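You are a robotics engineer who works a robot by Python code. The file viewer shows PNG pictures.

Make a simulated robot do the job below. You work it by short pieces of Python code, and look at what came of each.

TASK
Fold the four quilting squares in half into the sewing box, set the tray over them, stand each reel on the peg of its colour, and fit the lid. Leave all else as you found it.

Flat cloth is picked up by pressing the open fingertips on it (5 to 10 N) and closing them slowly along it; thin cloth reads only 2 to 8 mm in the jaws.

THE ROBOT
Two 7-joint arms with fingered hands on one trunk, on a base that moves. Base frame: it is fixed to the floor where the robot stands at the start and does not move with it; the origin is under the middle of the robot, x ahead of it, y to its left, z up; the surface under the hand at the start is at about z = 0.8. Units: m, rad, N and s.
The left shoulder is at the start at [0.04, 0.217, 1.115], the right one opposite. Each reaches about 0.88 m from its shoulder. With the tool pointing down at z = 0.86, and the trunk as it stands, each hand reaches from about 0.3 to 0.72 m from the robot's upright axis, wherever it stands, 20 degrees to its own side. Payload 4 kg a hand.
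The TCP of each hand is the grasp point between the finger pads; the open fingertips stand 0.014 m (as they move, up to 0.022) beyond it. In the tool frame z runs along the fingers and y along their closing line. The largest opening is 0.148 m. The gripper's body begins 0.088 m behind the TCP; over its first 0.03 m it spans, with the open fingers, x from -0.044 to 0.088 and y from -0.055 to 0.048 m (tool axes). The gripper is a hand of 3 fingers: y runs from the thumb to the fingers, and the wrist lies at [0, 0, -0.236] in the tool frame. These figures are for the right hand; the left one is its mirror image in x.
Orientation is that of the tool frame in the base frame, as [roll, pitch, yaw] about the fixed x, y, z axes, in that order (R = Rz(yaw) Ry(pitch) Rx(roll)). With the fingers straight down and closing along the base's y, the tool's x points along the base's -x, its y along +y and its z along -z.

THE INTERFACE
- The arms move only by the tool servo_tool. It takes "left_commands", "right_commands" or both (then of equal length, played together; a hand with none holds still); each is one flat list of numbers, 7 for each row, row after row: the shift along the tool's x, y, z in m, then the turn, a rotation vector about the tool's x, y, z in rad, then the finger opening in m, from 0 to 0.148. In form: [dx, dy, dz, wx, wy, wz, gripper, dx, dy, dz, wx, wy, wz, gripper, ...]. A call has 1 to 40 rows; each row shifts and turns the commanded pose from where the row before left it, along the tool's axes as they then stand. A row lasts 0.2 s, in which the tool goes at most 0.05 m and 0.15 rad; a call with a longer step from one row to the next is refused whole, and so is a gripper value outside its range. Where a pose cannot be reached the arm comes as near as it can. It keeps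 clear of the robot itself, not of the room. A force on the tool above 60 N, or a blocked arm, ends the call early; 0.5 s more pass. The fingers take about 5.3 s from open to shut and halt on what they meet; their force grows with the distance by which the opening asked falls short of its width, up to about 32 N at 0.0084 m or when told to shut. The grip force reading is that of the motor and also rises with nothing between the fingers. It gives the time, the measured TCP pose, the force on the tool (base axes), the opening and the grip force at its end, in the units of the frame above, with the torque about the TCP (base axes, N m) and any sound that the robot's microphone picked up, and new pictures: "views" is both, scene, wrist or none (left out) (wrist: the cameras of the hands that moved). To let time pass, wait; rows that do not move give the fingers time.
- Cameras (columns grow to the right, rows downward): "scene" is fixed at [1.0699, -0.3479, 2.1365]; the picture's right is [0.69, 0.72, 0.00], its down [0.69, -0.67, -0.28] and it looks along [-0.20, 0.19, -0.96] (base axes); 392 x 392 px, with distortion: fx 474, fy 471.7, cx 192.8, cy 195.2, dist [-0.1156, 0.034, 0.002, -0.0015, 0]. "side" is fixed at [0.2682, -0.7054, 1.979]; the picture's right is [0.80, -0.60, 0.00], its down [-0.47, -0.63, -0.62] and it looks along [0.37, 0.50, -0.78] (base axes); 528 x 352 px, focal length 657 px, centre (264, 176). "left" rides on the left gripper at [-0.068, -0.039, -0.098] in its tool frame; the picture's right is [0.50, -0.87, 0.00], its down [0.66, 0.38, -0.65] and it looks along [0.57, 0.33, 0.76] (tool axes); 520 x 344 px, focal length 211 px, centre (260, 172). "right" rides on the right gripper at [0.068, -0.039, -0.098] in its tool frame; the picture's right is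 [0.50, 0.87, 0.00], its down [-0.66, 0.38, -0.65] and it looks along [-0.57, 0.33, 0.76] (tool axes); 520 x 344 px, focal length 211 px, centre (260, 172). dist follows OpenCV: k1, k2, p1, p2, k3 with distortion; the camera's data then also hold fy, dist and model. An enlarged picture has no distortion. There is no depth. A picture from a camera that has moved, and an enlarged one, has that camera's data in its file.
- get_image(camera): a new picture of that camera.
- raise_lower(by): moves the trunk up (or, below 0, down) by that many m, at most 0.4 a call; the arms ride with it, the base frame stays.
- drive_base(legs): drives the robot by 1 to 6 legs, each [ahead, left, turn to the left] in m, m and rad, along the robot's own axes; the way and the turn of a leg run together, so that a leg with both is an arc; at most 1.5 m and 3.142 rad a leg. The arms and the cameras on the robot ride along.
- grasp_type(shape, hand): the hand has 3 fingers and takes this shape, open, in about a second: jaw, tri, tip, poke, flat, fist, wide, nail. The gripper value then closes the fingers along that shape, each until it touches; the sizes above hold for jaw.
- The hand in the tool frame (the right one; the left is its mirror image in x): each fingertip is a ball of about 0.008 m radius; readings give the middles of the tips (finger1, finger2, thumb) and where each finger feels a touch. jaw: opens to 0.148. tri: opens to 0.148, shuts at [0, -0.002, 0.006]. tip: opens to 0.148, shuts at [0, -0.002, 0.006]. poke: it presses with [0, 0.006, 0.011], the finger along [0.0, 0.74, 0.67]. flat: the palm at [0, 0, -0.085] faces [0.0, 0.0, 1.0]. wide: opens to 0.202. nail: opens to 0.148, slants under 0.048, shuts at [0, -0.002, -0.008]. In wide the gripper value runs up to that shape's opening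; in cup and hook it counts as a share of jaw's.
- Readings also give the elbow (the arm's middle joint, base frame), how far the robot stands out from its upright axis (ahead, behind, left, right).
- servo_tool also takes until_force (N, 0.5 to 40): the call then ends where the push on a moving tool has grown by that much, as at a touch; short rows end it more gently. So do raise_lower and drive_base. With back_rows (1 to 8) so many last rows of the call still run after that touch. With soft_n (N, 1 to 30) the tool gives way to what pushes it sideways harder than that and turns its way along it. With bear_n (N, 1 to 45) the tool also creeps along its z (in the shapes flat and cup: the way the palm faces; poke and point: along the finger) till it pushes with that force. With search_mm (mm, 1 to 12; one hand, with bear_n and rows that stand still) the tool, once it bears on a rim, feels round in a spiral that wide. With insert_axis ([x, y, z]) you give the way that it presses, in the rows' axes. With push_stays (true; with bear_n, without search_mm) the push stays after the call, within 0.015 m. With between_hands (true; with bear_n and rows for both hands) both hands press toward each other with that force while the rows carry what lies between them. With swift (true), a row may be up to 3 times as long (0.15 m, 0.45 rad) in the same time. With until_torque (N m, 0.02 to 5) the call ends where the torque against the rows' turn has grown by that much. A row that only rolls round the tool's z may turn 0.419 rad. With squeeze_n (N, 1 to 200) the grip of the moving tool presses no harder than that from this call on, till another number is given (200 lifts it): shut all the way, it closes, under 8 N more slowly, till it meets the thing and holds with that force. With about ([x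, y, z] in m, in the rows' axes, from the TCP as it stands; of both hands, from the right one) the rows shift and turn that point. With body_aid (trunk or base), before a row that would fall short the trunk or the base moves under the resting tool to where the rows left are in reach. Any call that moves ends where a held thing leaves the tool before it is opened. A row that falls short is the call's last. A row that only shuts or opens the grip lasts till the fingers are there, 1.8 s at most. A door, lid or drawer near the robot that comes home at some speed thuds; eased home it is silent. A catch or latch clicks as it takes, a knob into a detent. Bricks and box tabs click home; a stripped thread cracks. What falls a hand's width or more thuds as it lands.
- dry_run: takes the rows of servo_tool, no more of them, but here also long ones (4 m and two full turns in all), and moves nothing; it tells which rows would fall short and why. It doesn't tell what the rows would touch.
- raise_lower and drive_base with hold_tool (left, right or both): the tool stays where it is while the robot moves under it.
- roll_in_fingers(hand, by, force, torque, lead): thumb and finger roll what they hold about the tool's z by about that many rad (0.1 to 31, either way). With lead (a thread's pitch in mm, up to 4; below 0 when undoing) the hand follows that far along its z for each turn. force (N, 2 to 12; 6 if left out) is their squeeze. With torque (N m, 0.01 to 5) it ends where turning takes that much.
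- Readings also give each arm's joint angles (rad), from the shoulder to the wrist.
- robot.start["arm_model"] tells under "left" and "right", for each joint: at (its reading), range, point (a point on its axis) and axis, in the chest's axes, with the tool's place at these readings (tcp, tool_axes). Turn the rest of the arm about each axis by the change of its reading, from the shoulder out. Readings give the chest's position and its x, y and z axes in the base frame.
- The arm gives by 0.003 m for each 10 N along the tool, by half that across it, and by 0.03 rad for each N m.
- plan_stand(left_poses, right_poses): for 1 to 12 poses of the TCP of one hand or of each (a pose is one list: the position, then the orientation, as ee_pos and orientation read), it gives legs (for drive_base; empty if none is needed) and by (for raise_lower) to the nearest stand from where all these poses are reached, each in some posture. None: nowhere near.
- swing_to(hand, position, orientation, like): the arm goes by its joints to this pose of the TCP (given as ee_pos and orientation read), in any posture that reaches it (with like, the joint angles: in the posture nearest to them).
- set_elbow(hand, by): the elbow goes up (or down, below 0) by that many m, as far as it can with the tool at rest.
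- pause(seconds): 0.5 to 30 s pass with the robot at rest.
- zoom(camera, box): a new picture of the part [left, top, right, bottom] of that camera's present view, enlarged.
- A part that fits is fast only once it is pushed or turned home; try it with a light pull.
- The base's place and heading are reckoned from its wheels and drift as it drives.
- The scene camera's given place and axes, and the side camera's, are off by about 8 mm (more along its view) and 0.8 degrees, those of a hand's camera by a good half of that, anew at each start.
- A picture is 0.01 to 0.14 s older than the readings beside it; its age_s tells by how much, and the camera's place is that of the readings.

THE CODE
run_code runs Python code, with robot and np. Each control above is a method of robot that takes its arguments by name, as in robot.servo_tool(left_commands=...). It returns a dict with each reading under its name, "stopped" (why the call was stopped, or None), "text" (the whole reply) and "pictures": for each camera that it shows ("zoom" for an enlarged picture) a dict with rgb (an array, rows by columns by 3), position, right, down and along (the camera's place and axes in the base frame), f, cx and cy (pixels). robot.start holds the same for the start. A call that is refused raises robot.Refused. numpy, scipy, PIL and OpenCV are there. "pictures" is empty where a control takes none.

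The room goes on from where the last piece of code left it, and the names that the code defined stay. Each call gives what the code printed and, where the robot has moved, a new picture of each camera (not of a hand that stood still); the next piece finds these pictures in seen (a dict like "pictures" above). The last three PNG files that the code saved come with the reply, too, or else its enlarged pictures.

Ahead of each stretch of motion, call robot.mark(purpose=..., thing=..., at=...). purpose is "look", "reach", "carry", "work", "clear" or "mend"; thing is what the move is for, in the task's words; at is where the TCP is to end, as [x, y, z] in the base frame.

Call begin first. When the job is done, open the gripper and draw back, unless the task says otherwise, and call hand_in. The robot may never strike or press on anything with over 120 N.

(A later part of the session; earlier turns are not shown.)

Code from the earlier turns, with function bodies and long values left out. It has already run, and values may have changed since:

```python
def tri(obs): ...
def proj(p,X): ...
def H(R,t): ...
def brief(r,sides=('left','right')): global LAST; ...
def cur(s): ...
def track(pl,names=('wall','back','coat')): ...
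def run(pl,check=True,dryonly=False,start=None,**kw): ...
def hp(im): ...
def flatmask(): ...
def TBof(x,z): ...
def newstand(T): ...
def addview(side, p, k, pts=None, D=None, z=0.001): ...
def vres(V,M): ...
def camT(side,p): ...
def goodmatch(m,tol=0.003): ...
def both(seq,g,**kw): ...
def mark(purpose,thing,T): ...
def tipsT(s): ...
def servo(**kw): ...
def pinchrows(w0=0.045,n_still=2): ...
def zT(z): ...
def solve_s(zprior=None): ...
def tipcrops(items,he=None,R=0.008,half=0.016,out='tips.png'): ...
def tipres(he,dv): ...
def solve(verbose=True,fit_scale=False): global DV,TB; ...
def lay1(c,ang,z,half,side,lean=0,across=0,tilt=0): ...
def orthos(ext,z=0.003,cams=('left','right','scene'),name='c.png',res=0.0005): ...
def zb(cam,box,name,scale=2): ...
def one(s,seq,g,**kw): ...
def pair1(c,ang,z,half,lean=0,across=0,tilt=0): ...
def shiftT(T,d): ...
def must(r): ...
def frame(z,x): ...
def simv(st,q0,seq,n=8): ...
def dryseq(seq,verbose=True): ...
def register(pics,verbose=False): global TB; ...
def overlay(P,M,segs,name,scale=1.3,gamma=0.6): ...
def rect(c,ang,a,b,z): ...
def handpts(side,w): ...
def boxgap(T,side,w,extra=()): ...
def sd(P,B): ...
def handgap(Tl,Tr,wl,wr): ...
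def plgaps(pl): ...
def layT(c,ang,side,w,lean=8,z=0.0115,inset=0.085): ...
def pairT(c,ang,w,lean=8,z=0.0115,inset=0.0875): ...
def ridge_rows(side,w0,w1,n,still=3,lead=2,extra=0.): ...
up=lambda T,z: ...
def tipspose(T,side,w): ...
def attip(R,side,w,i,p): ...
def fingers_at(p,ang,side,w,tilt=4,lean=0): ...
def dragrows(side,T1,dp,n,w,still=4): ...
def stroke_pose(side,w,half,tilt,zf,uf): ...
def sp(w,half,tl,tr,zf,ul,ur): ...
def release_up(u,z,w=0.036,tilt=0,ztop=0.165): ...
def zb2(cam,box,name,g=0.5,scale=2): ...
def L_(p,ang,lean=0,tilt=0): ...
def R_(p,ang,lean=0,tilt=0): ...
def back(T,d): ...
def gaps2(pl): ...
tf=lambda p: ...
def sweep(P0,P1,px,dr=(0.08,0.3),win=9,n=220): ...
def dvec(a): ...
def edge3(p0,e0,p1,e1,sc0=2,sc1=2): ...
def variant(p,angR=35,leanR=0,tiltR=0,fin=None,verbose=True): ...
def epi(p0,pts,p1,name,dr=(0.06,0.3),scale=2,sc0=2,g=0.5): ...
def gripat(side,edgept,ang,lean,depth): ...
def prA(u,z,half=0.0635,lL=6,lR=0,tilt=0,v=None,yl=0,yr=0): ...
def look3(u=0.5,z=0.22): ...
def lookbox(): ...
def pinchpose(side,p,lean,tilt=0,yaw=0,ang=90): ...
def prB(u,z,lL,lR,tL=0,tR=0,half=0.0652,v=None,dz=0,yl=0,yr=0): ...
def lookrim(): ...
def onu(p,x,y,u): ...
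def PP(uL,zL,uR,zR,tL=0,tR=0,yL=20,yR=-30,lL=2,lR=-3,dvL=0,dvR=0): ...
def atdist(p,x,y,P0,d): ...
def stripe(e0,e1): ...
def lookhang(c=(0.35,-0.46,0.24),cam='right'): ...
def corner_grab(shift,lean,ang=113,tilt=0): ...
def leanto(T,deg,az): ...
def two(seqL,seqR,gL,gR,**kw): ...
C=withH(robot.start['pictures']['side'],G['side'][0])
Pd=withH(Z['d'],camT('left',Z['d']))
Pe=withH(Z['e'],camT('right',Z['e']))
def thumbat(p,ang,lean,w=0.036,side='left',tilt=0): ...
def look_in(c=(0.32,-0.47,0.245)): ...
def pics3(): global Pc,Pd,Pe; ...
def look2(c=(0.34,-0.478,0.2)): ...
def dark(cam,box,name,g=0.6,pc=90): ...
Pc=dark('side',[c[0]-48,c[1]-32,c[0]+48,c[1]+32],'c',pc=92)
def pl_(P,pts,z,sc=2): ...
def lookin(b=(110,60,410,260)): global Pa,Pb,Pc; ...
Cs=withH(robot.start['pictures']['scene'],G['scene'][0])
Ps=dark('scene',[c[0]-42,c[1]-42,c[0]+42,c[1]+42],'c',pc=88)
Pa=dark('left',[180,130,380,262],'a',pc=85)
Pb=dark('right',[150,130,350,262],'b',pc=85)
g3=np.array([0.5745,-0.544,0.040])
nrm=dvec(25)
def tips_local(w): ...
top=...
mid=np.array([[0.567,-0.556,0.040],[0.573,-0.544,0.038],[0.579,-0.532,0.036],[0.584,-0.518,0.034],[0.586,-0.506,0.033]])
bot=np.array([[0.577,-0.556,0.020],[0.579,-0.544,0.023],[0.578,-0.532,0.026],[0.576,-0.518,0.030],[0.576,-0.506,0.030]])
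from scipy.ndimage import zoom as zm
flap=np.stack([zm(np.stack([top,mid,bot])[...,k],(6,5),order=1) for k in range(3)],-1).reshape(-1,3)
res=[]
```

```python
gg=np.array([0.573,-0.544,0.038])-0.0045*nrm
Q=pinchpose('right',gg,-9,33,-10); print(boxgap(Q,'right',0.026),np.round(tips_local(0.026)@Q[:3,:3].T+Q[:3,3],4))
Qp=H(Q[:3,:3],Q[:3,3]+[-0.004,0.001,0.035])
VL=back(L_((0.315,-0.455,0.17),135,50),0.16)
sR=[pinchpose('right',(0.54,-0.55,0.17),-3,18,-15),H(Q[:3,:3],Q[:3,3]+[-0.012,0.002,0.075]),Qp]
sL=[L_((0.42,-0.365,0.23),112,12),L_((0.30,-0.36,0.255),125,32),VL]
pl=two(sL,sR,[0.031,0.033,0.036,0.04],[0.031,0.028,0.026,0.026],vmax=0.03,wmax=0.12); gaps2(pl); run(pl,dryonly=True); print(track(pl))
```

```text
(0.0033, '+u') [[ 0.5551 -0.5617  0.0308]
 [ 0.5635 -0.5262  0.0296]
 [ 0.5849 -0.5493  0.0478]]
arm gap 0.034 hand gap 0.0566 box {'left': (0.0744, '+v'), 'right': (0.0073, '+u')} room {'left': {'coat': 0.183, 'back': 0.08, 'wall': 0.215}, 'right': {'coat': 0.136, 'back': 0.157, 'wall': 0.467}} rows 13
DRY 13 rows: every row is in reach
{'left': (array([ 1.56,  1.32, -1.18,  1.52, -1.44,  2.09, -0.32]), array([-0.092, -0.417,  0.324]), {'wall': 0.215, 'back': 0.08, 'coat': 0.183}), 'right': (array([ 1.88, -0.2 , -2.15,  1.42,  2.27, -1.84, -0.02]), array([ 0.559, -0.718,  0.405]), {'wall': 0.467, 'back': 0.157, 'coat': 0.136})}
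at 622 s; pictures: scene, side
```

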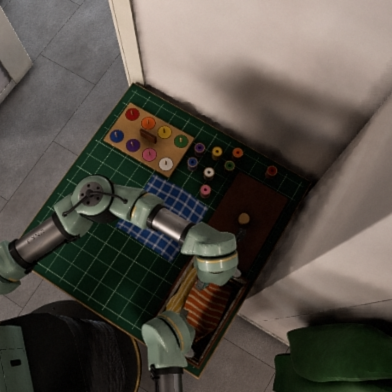

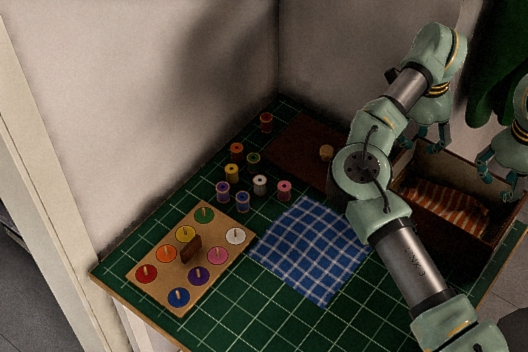

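```python
mark('mend','orange quilting square',Q)
r=run(pl)
def lookR(c=(0.575,-0.545,0.045)):
    global Pb,Pc,Ps
    Pb=dark('right',[170,90,350,210],'b',pc=96); c2=proj(C,c); x=min(c2[0],528-45); Pc=dark('side',[x-45,c2[1]-30,x+45,c2[1]+30],'c',pc=97)
    c2=proj(Cs,c); Ps=dark('scene',[c2[0]-33,c2[1]-33,c2[0]+33,c2[1]+33],'a',pc=93)
lookR()
```

```text
13 rows
t 625.6 stopped: None | robot [0.8848, -0.801, 1.099]
  left pos [ 0.7487 -0.2685  1.0736] F [-0.5, -0.3, -1.1] T [-0.04, -0.15, 0.1] w 0.0382 gf 0.1 q [1.531, 1.326, -1.136, 1.55, -1.442, 2.082, -0.293] elb [0.451, -0.404, 1.123]
  right pos [ 1.1163 -0.3458  0.8766] F [1.7, 1.0, 0.5] T [-0.12, 0.22, -0.07] w 0.0275 gf 0.0 q [1.88, -0.192, -2.14, 1.442, 2.269, -1.857, 0.01] elb [1.166, -0.515, 1.207]
  >> left joints allow a turn about the tool's z of: [2.618, -3.316]
  >> right joints allow a turn about the tool's z of: [1.745, -3.491]
  >> stops so far: 1
at 626 s; pictures: scene, right, left, side, b.png, c.png, a.png
```

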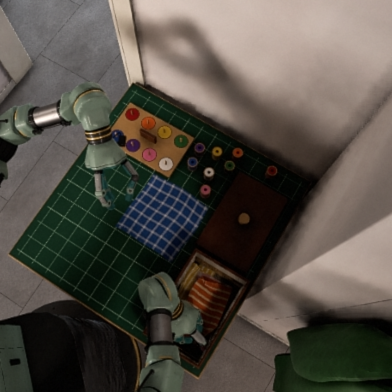

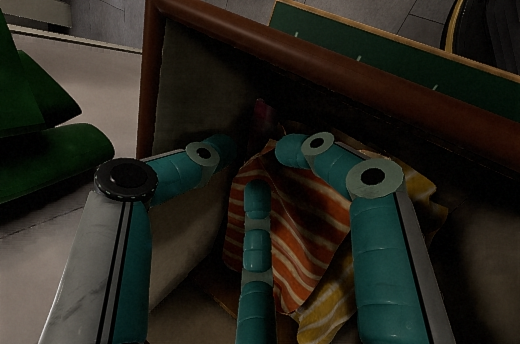

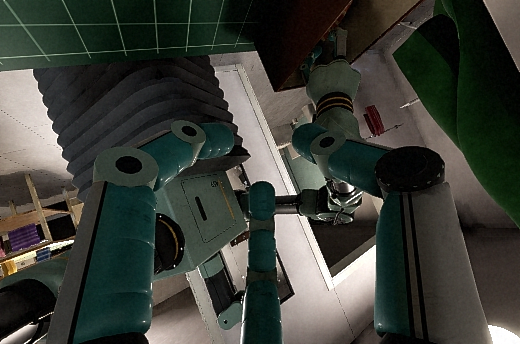

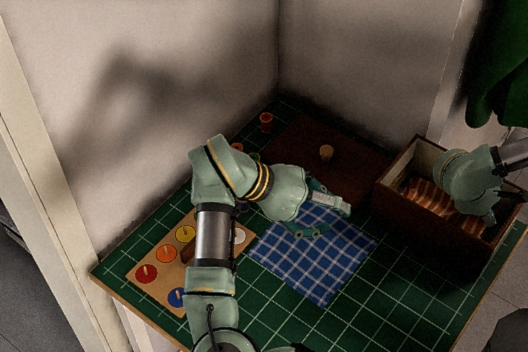

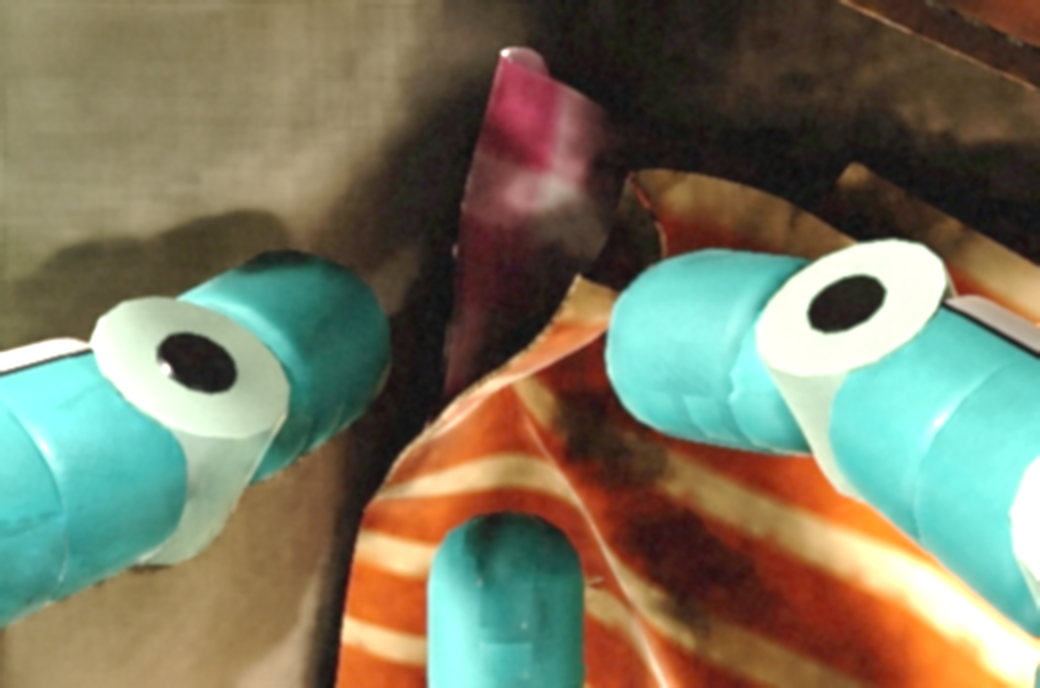

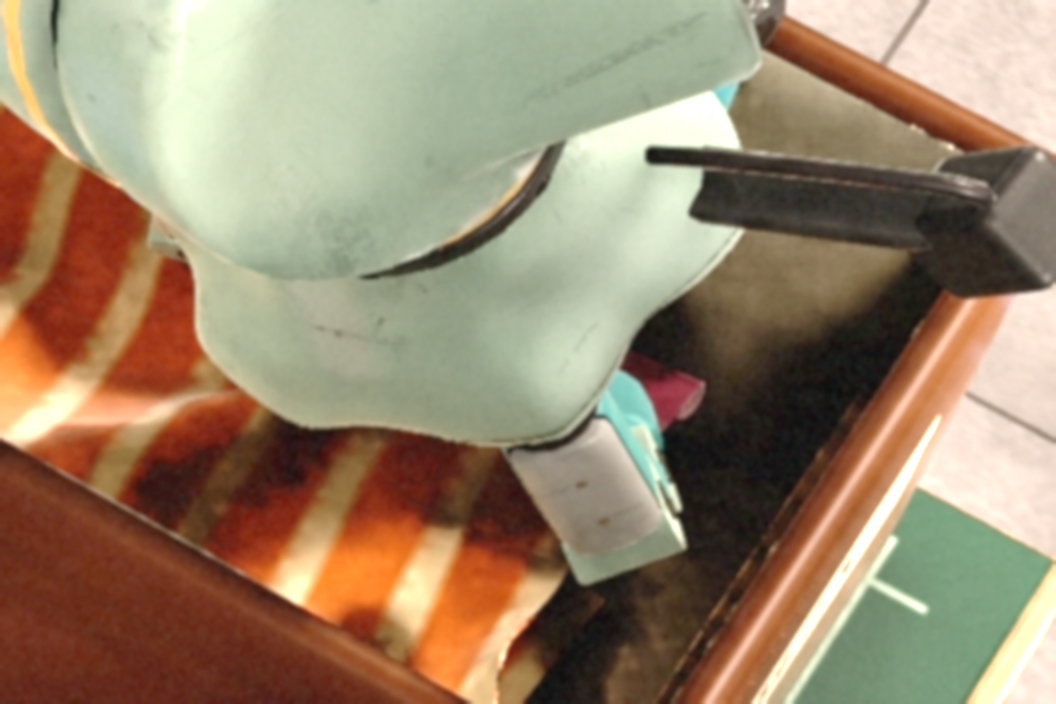

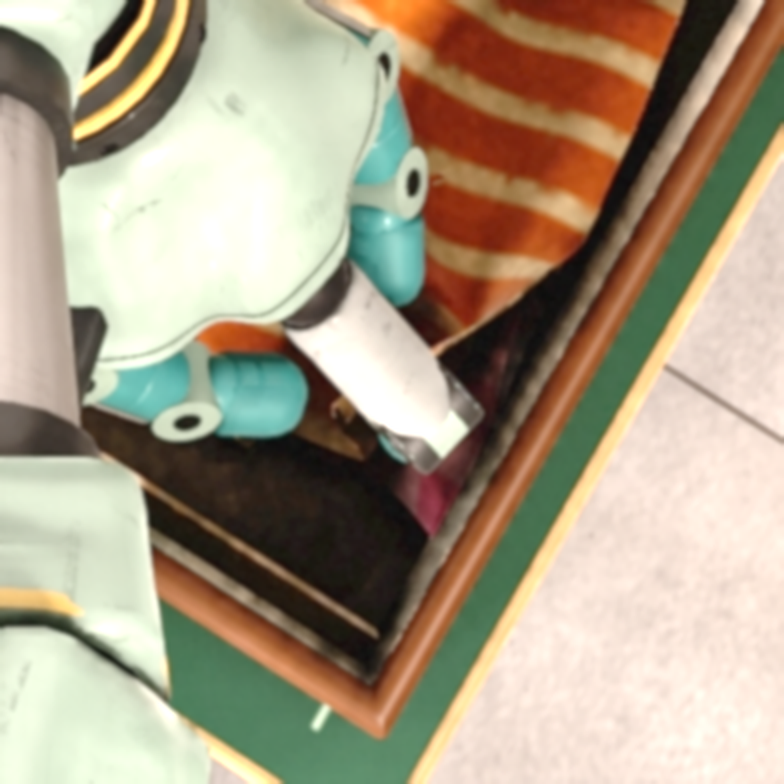

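```python
print([np.round(np.array(proj(Pb,x))*2) for x in top])
pl=one('right',[Q],0.026,vmax=0.007,ramp=2)
r=run(pl,until_force=5); lookR()
```

```text
[array([581., 277.]), array([524., 338.]), array([457., 394.]), array([411., 441.]), array([379., 482.])]
7 rows
t 627.7 stopped: None | robot [0.8848, -0.801, 1.099]
  right pos [ 1.121  -0.3459  0.8409] F [1.9, 0.9, 0.3] T [-0.12, 0.22, -0.06] w 0.0275 gf 0.1 q [1.773, -0.169, -2.117, 1.431, 2.176, -1.885, 0.052] elb [1.177, -0.51, 1.171]
  >> right joints allow a turn about the tool's z of: [2.269, -3.491]
  >> stops so far: 1
at 628 s; pictures: scene, right, side, b.png, c.png, a.png
```

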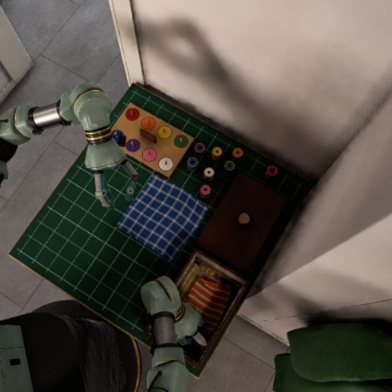

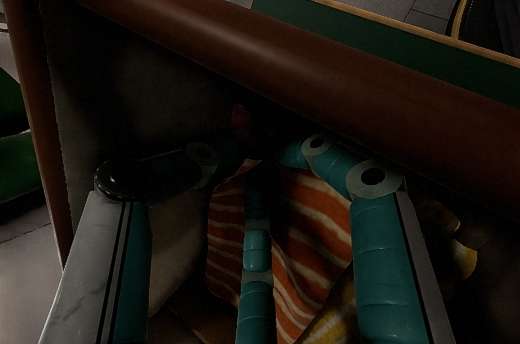

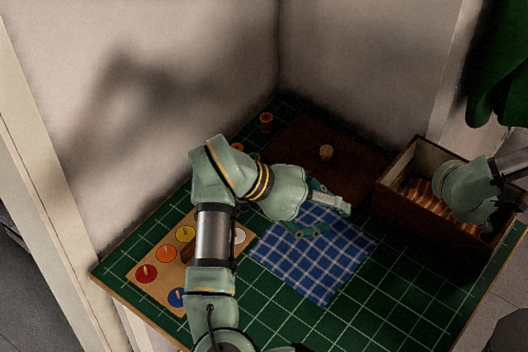

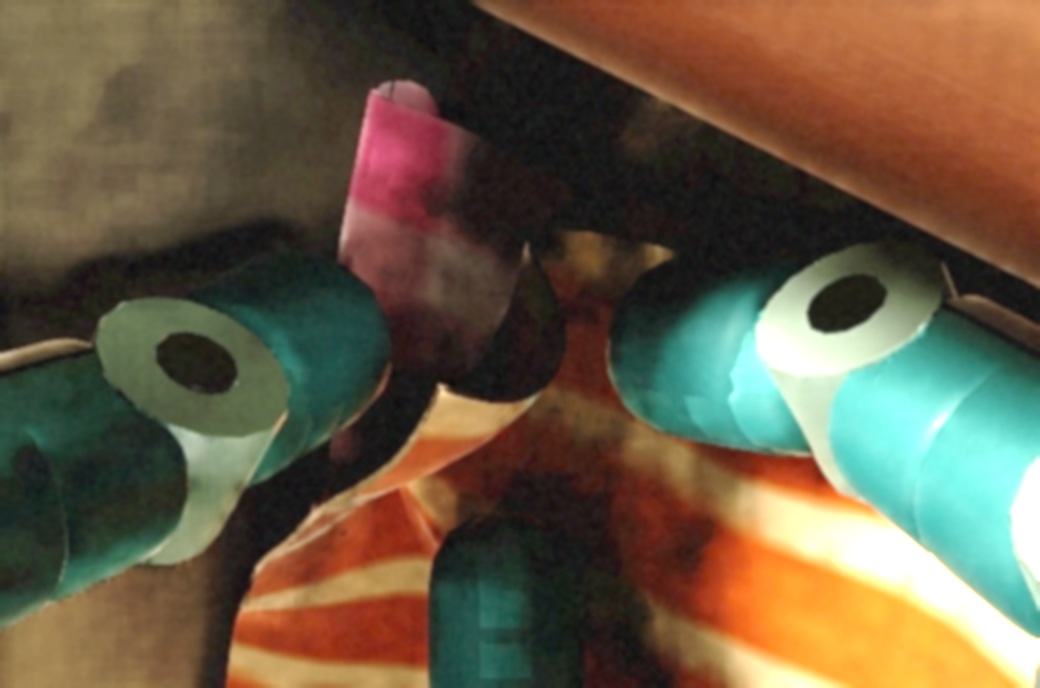

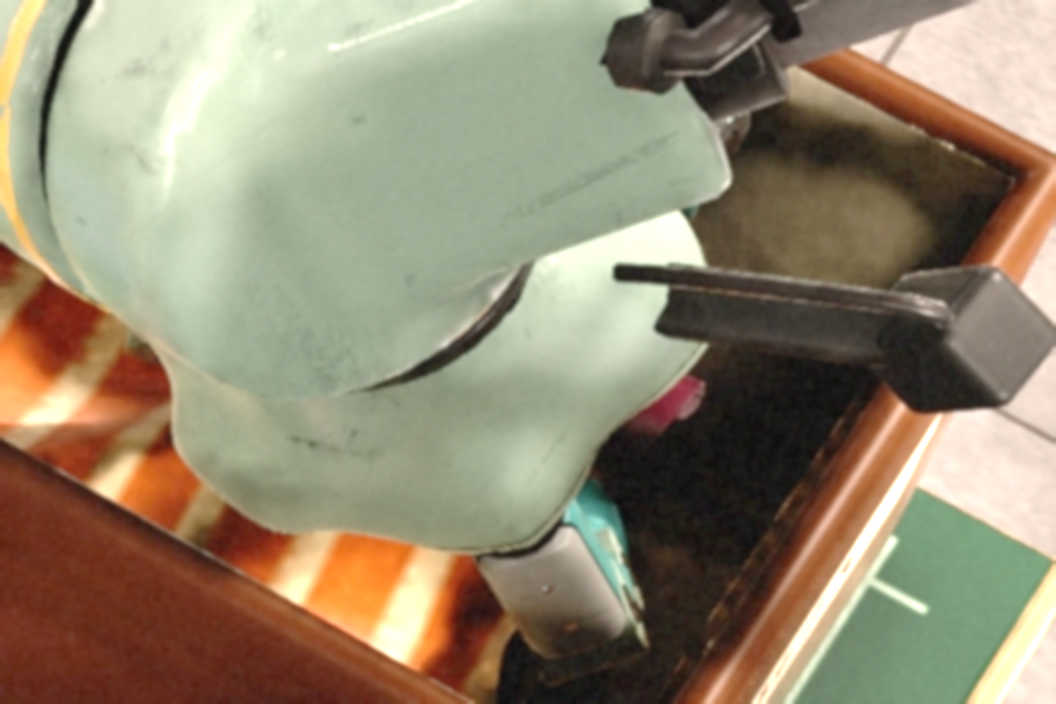

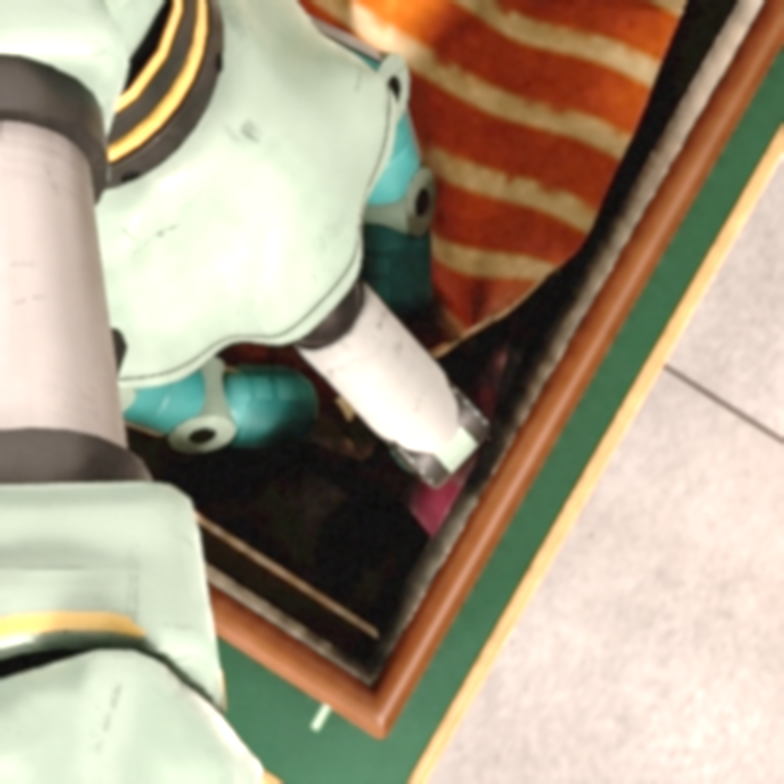

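```python
r=robot.servo_tool(right_commands=[0,0,0,0,0,0,0.0]*2,squeeze_n=15); brief(r,('right',))
Q1=pinchpose('right',(0.555,-0.545,0.085),-7,26,-10)
pl=one('right',[Q1],0.0,vmax=0.012,ramp=2); gaps2(pl); r=run(pl); lookR((0.55,-0.52,0.05))
```

```text
t 629.6 stopped: None | robot [0.8848, -0.801, 1.099]
  right pos [ 1.1209 -0.3459  0.8409] F [1.9, 0.9, 0.4] T [-0.13, 0.26, -0.06] w 0.0 gf 15.5 q [1.773, -0.168, -2.117, 1.431, 2.175, -1.885, 0.052] elb [1.177, -0.51, 1.171]
  >> right joints allow a turn about the tool's z of: [2.269, -3.491]
  >> stops so far: 1
arm gap 0.186 hand gap 0.2515 box {'right': (0.0104, '-u')} room {'right': {'coat': 0.132, 'back': 0.158, 'wall': 0.47}} rows 6
6 rows
t 631.4 stopped: None | robot [0.8848, -0.801, 1.099]
  right pos [ 1.1069 -0.3485  0.8893] F [2.2, 0.5, 0.6] T [-0.07, 0.34, -0.03] w 0.0 gf 14.9 q [1.861, -0.096, -2.009, 1.489, 2.262, -1.874, -0.019] elb [1.198, -0.523, 1.206]
  >> right joints allow a turn about the tool's z of: [2.443, -3.491]
  >> stops so far: 1
at 633 s; pictures: scene, right, side, b.png, c.png, a.png
```

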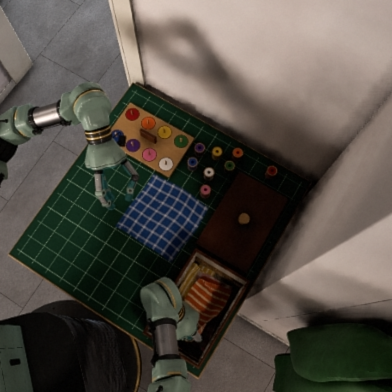

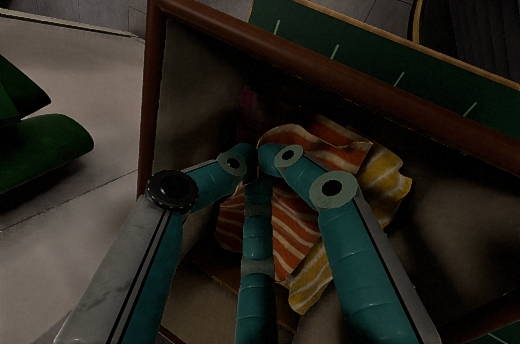

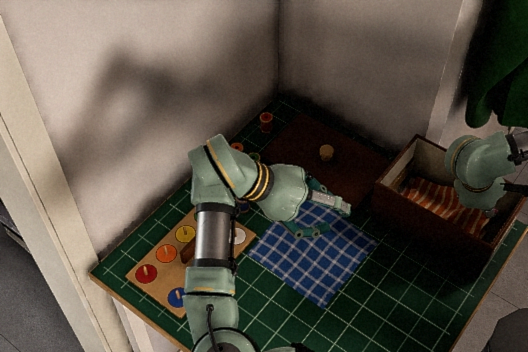

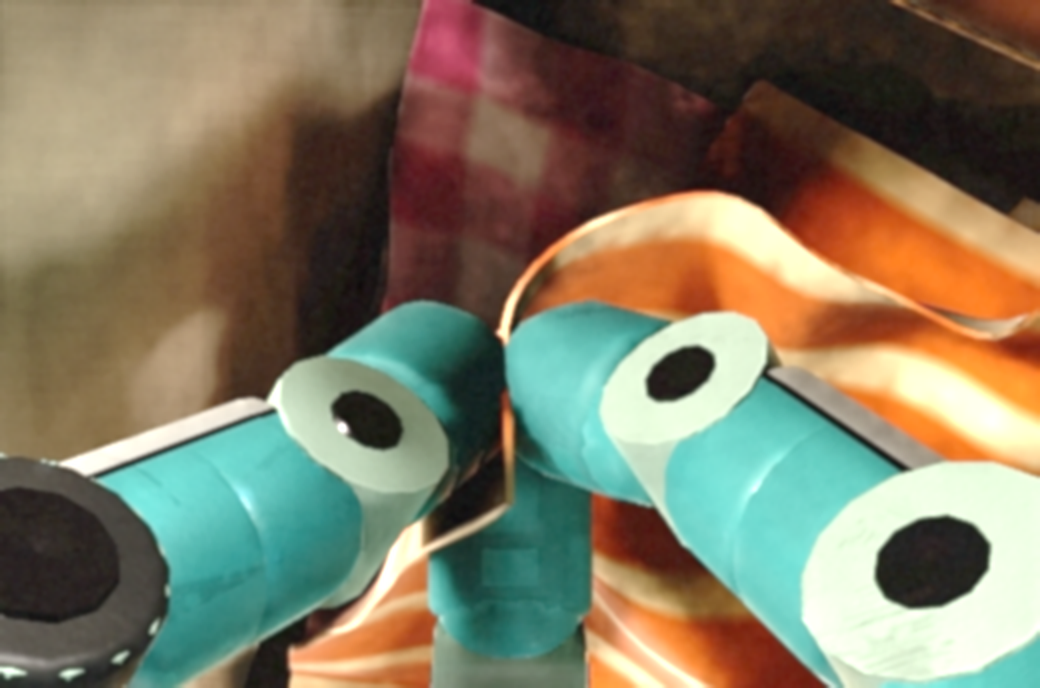

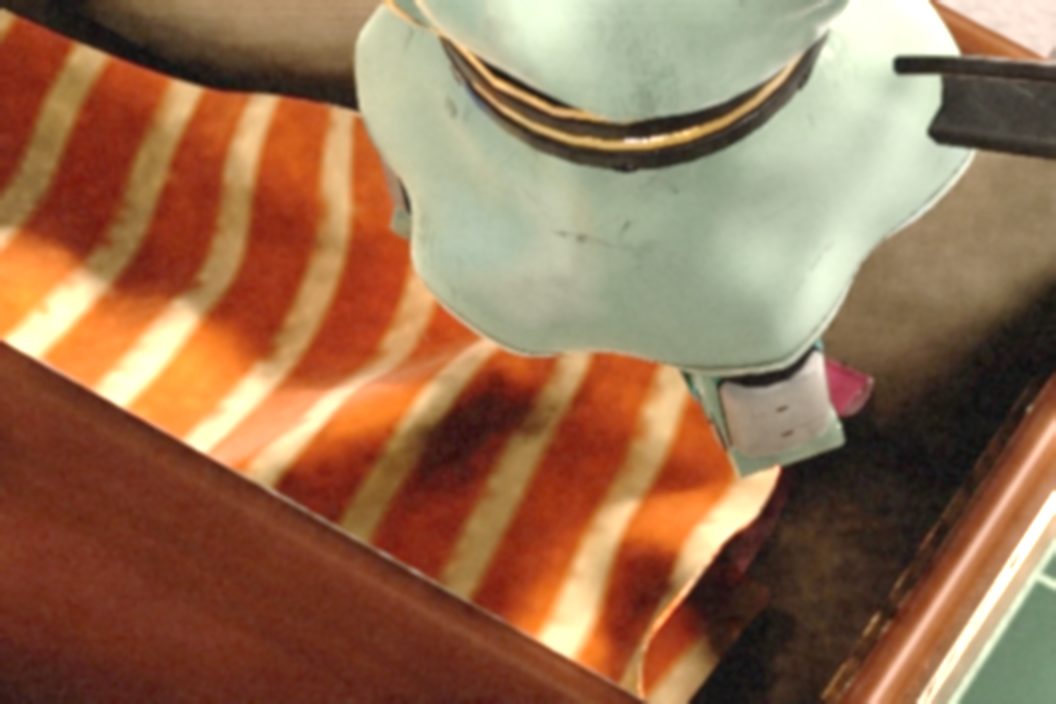

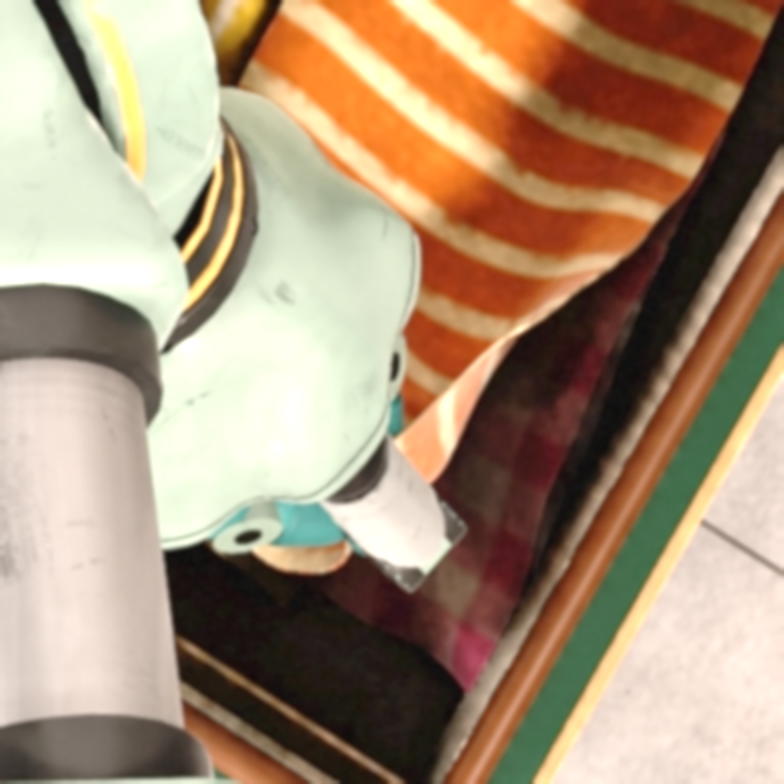

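```python
sR=[pinchpose('right',(0.535,-0.53,0.17),-3,14,0),R_((0.515,-0.49,0.28),115,0,3),R_((0.45,-0.49,0.325),165,0),R_((0.355,-0.50,0.32),222,0)]
pl=one('right',sR,0.0,vmax=0.022,wmax=0.11,ramp=4); gaps2(pl)
mark('mend','orange quilting square',sR[-1])
r=run(pl); r=robot.pause(seconds=2.5)
lookhang((0.33,-0.48,0.19),'left')
```

```text
arm gap 0.148 hand gap 0.1195 box {'right': (0.0187, '-v')} room {'right': {'coat': 0.13, 'back': 0.112, 'wall': 0.444}} rows 29
29 rows
t 639.6 stopped: None | robot [0.8848, -0.801, 1.099]
  right pos [ 0.9076 -0.3595  1.1195] F [0.5, 0.4, -0.4] T [-0.07, 0.07, -0.01] w 0.0 gf 14.6 q [2.009, -0.293, -1.3, 1.084, 2.787, -2.391, -2.238] elb [1.115, -0.53, 1.2659]
  >> right joints allow a turn about the tool's z of: [5.411, -1.047]
  >> stops so far: 1
at 644 s; pictures: scene, right, side, a.png, c.png, b.png
```

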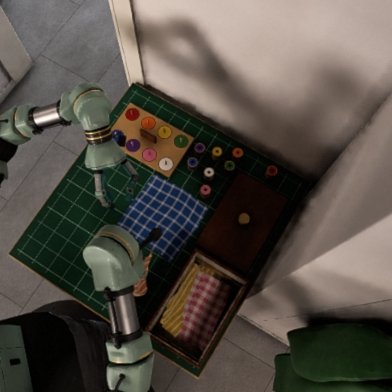

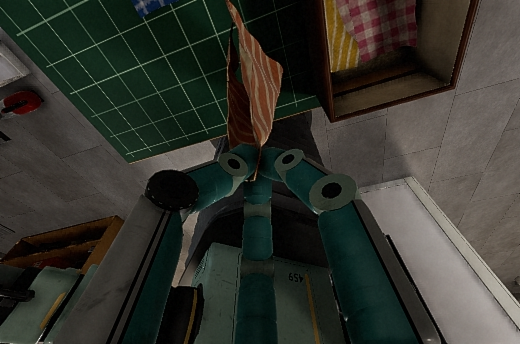

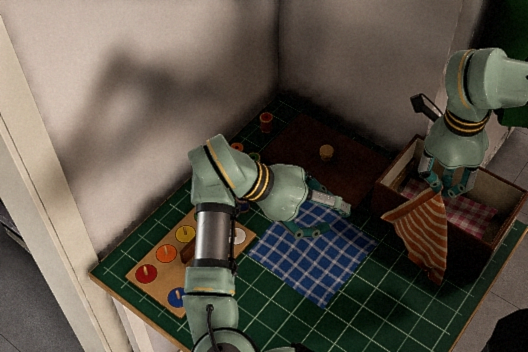

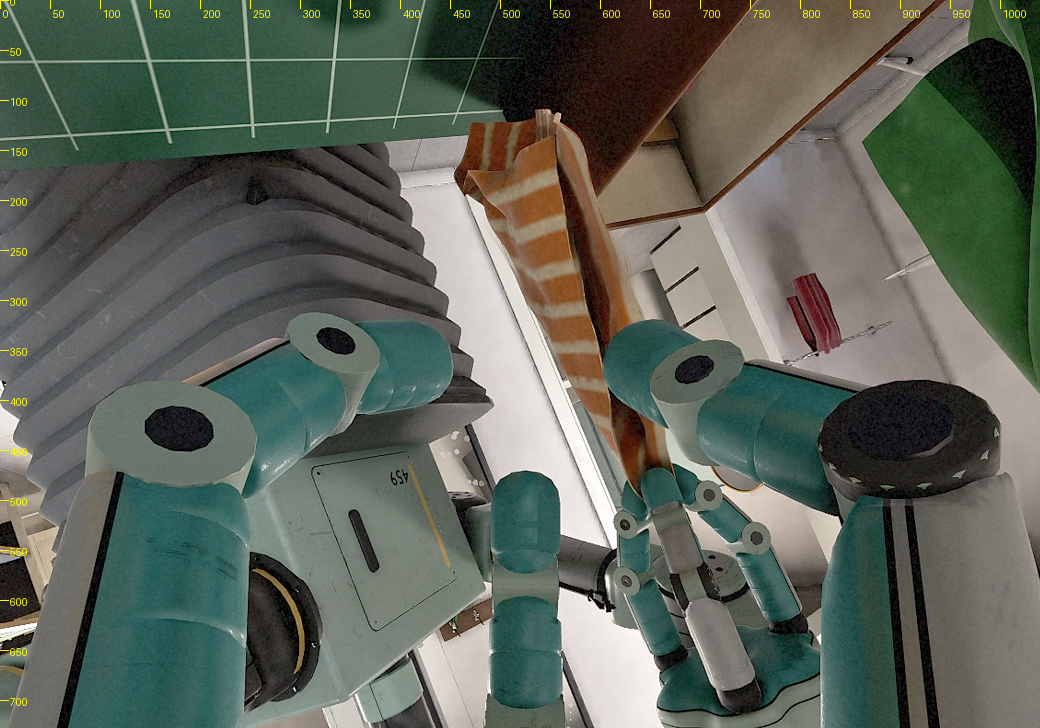

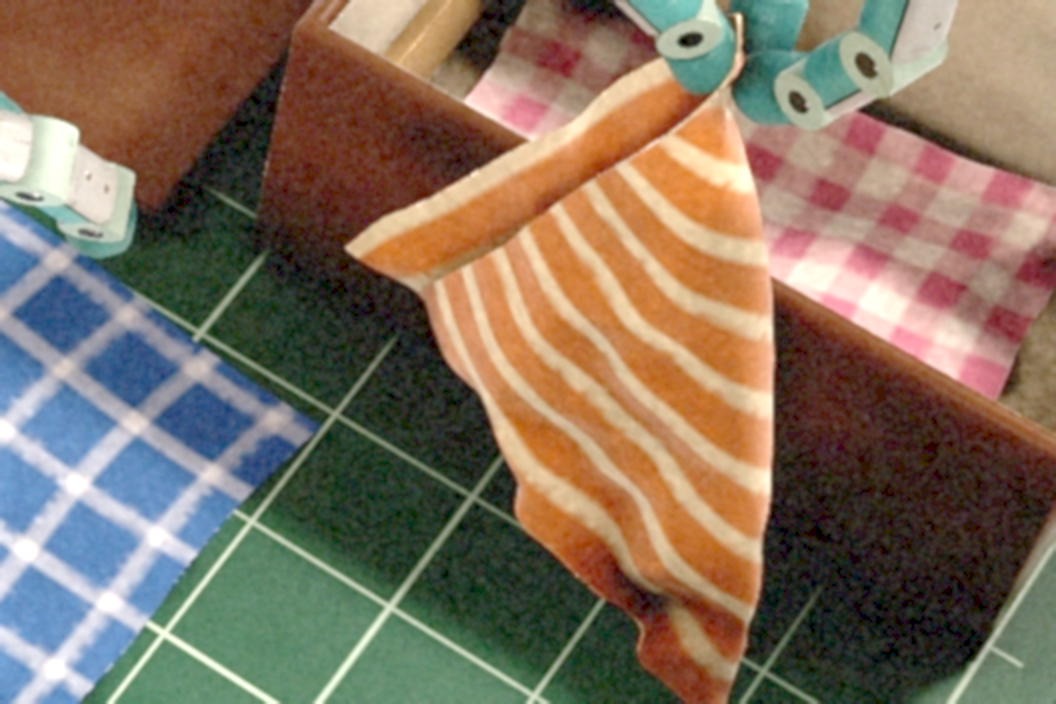

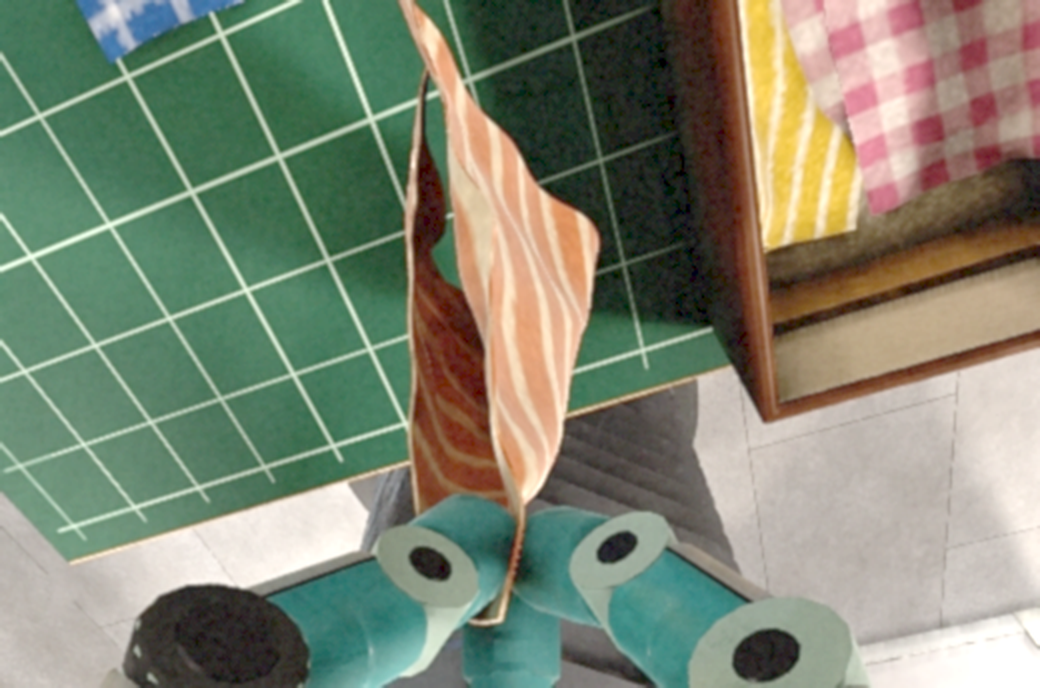

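```python
zb2('left',[195,30,425,215],'d',scale=2,g=0.6)
zb2('right',[130,0,370,170],'e',scale=2)
c2=proj(C,(0.33,-0.46,0.235)); zb2('side',[c2[0]-54,c2[1]-36,c2[0]+54,c2[1]+36],'c',scale=2); pics3()
```

```text
at 647 s; pictures: d.png, e.png, c.png
```

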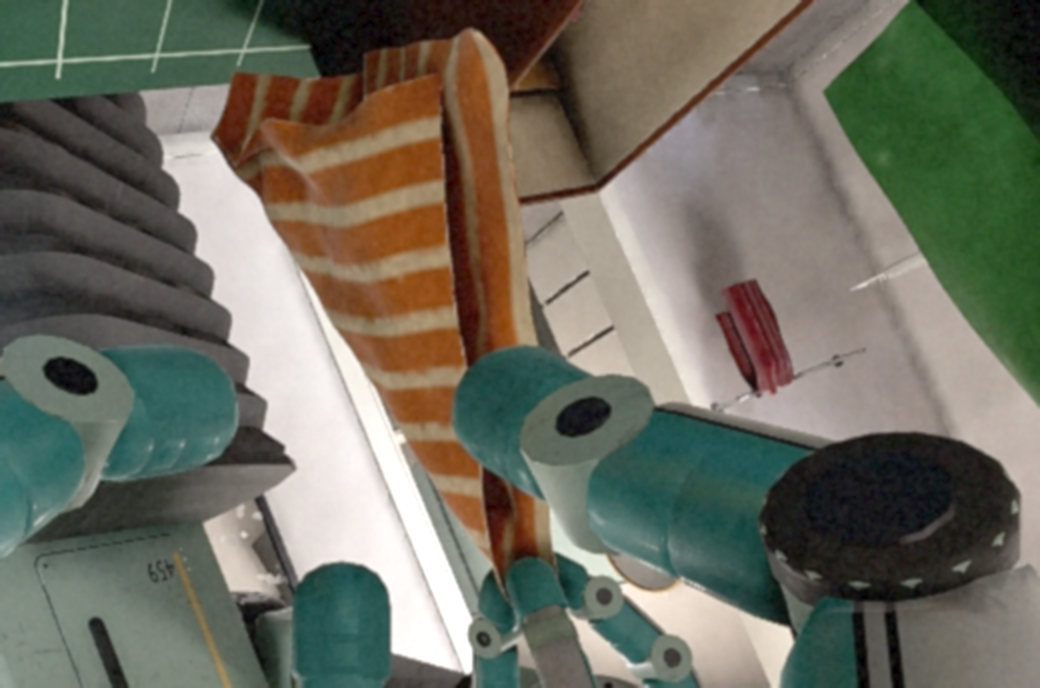

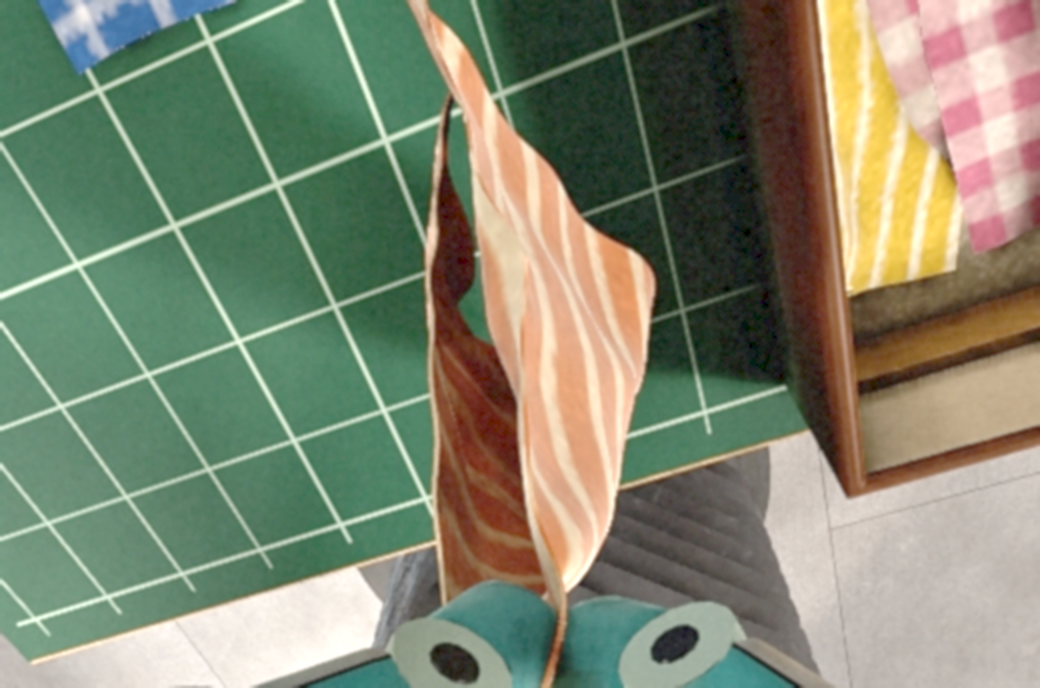

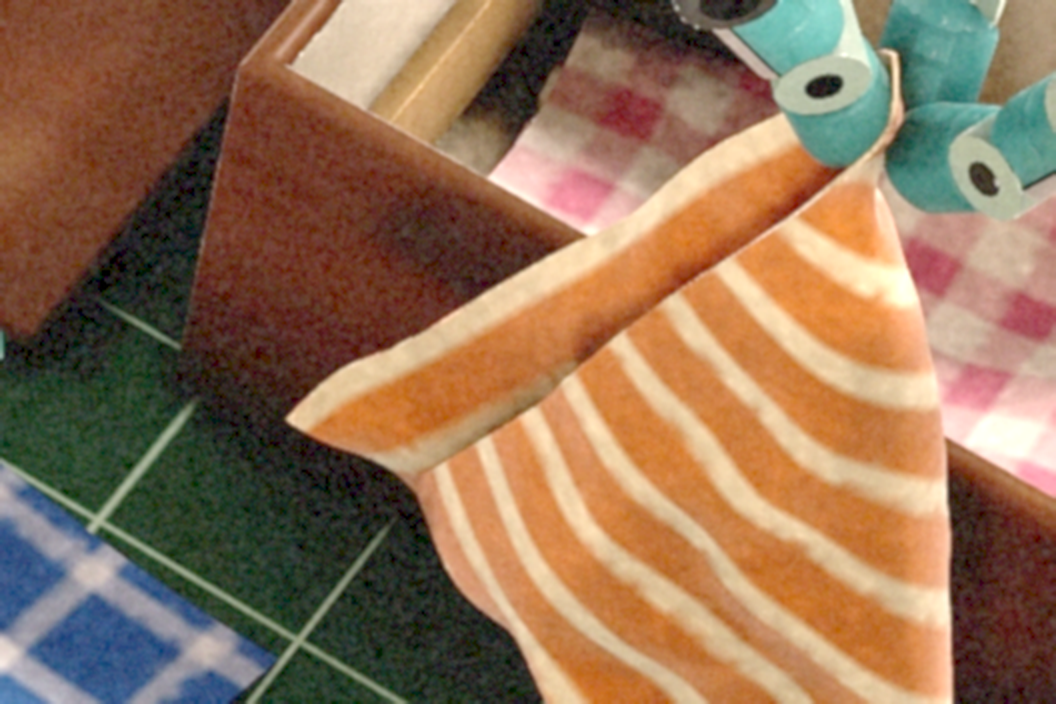

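```python
print('K2',tri([(Pd,441/2,73/2),(Pc,412/2,478/2),(Pe,450/2,95/2)]),'K4',tri([(Pd,470/2,28/2),(Pc,286/2,418/2)]))
print('edge K2')
E2=edge3(Pc,[(412,478),(440,463),(480,440),(525,410),(565,378),(615,338),(668,297),(720,262),(785,220),(840,172)],Pd,[(441,73),(442,150),(447,230),(457,310),(468,380),(480,460),(490,540),(500,580)])
print('edge K4')
E4=edge3(Pc,[(286,418),(350,362),(420,332),(500,282),(590,236),(650,195),(700,152),(780,113)],Pd,[(470,28),(495,50),(508,90),(513,160),(522,240),(533,330),(543,450),(550,550)])
print('bottom edge K2')
E1=edge3(Pc,[(412,478),(430,530),(455,585),(500,622),(530,680)],Pd,[(441,73),(405,82),(370,95),(345,115),(315,123),(265,120)])
```

```text
K2 (array([ 0.3501, -0.4383,  0.1501]), [0.0014, 0.0007, 0.0017]) K4 (array([ 0.3441, -0.4133,  0.1548]), [0.0009, 0.0009])
edge K2
[412. 478.] [441.  76.] [ 0.3512 -0.4381  0.1499] 0.0
[440. 463.] [442. 128.] [ 0.3484 -0.4435  0.1633] 0.0
[480. 440.] [444. 190.] [ 0.346  -0.4506  0.18  ] 0.0
[525. 410.] [450. 257.] [ 0.344  -0.4579  0.1989] 0.0
[565. 378.] [457. 313.] [ 0.3427 -0.4639  0.2158] 0.0
[615. 338.] [467. 374.] [ 0.3422 -0.4707  0.2349] 0.0
[668. 297.] [476. 433.] [ 0.3417 -0.4778  0.254 ] 0.0001
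[720. 262.] [483. 483.] [ 0.3416 -0.4848  0.2706] 0.0001
[785. 220.] [490. 542.] [ 0.3412 -0.4933  0.2906] 0.0001
[840. 172.] [500. 580.] [ 0.3435 -0.4992  0.3054] 0.0008
edge K4
[286. 418.] [475.  33.] [ 0.3442 -0.4132  0.1561] 0.0001
[350. 362.] [507.  87.] [ 0.3542 -0.4194  0.1687] 0.0001
[420. 332.] [513. 163.] [ 0.3565 -0.4305  0.1859] 0.0
[500. 282.] [524. 259.] [ 0.3576 -0.4425  0.211 ] 0.0
[590. 236.] [533. 335.] [ 0.3612 -0.4552  0.2321] 0.0001
[650. 195.] [539. 405.] [ 0.3599 -0.4641  0.2535] 0.0
[700. 152.] [544. 471.] [ 0.3573 -0.4712  0.2747] 0.0001
[780. 113.] [549. 529.] [ 0.3582 -0.4822  0.294 ] 0.0
bottom edge K2
[412. 478.] [441.  73.] [ 0.3516 -0.4379  0.1489] 0.0001
[430. 530.] [411.  80.] [ 0.3464 -0.4458  0.1448] 0.0
[455. 585.] [380.  91.] [ 0.3412 -0.4551  0.1407] 0.0001
[500. 622.] [364. 100.] [ 0.3421 -0.4652  0.1361] 0.0
[530. 680.] [332. 118.] [ 0.3355 -0.476   0.1342] 0.0
at 647 s; pictures: none, as the robot has not moved
```

```python
ang,lean=132,66
S=[thumbat((0.315,-0.405,0.225),ang,lean-6,w=0.042),thumbat((0.347,-0.432,0.210),ang,lean,w=0.042),thumbat((0.3545,-0.458,0.207),ang,lean,w=0.042),thumbat((0.354,-0.479,0.202),ang,lean,w=0.042)]
pl=one('left',S,[0.04,0.042,0.042,0.042,0.042],vmax=[0.025,0.02,0.01,0.008,0.008],ramp=2,round_=0.4); gaps2(pl)
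mark('mend','orange quilting square',thumbat((0.35,-0.461,0.16),115,lean))
r=run(pl); look_in((0.34,-0.46,0.2))
```

```text
arm gap 0.069 hand gap 0.0519 box {'left': (0.1116, '-u')} room {'left': {'coat': 0.401, 'back': 0.307, 'wall': 0.218}} rows 14
14 rows
t 650.7 stopped: None | robot [0.8848, -0.801, 1.099]
  left pos [ 0.8796 -0.3614  1.0038] F [-1.3, 0.4, -0.4] T [-0.06, -0.08, 0.1] w 0.0397 gf 0.0 q [1.164, 1.276, -1.108, 1.96, -0.986, 1.319, -0.012] elb [0.462, -0.397, 1.075]
  >> left joints allow a turn about the tool's z of: [3.142, -3.142]
  >> stops so far: 1
at 652 s; pictures: scene, left, side, d.png, e.png, c.png
```

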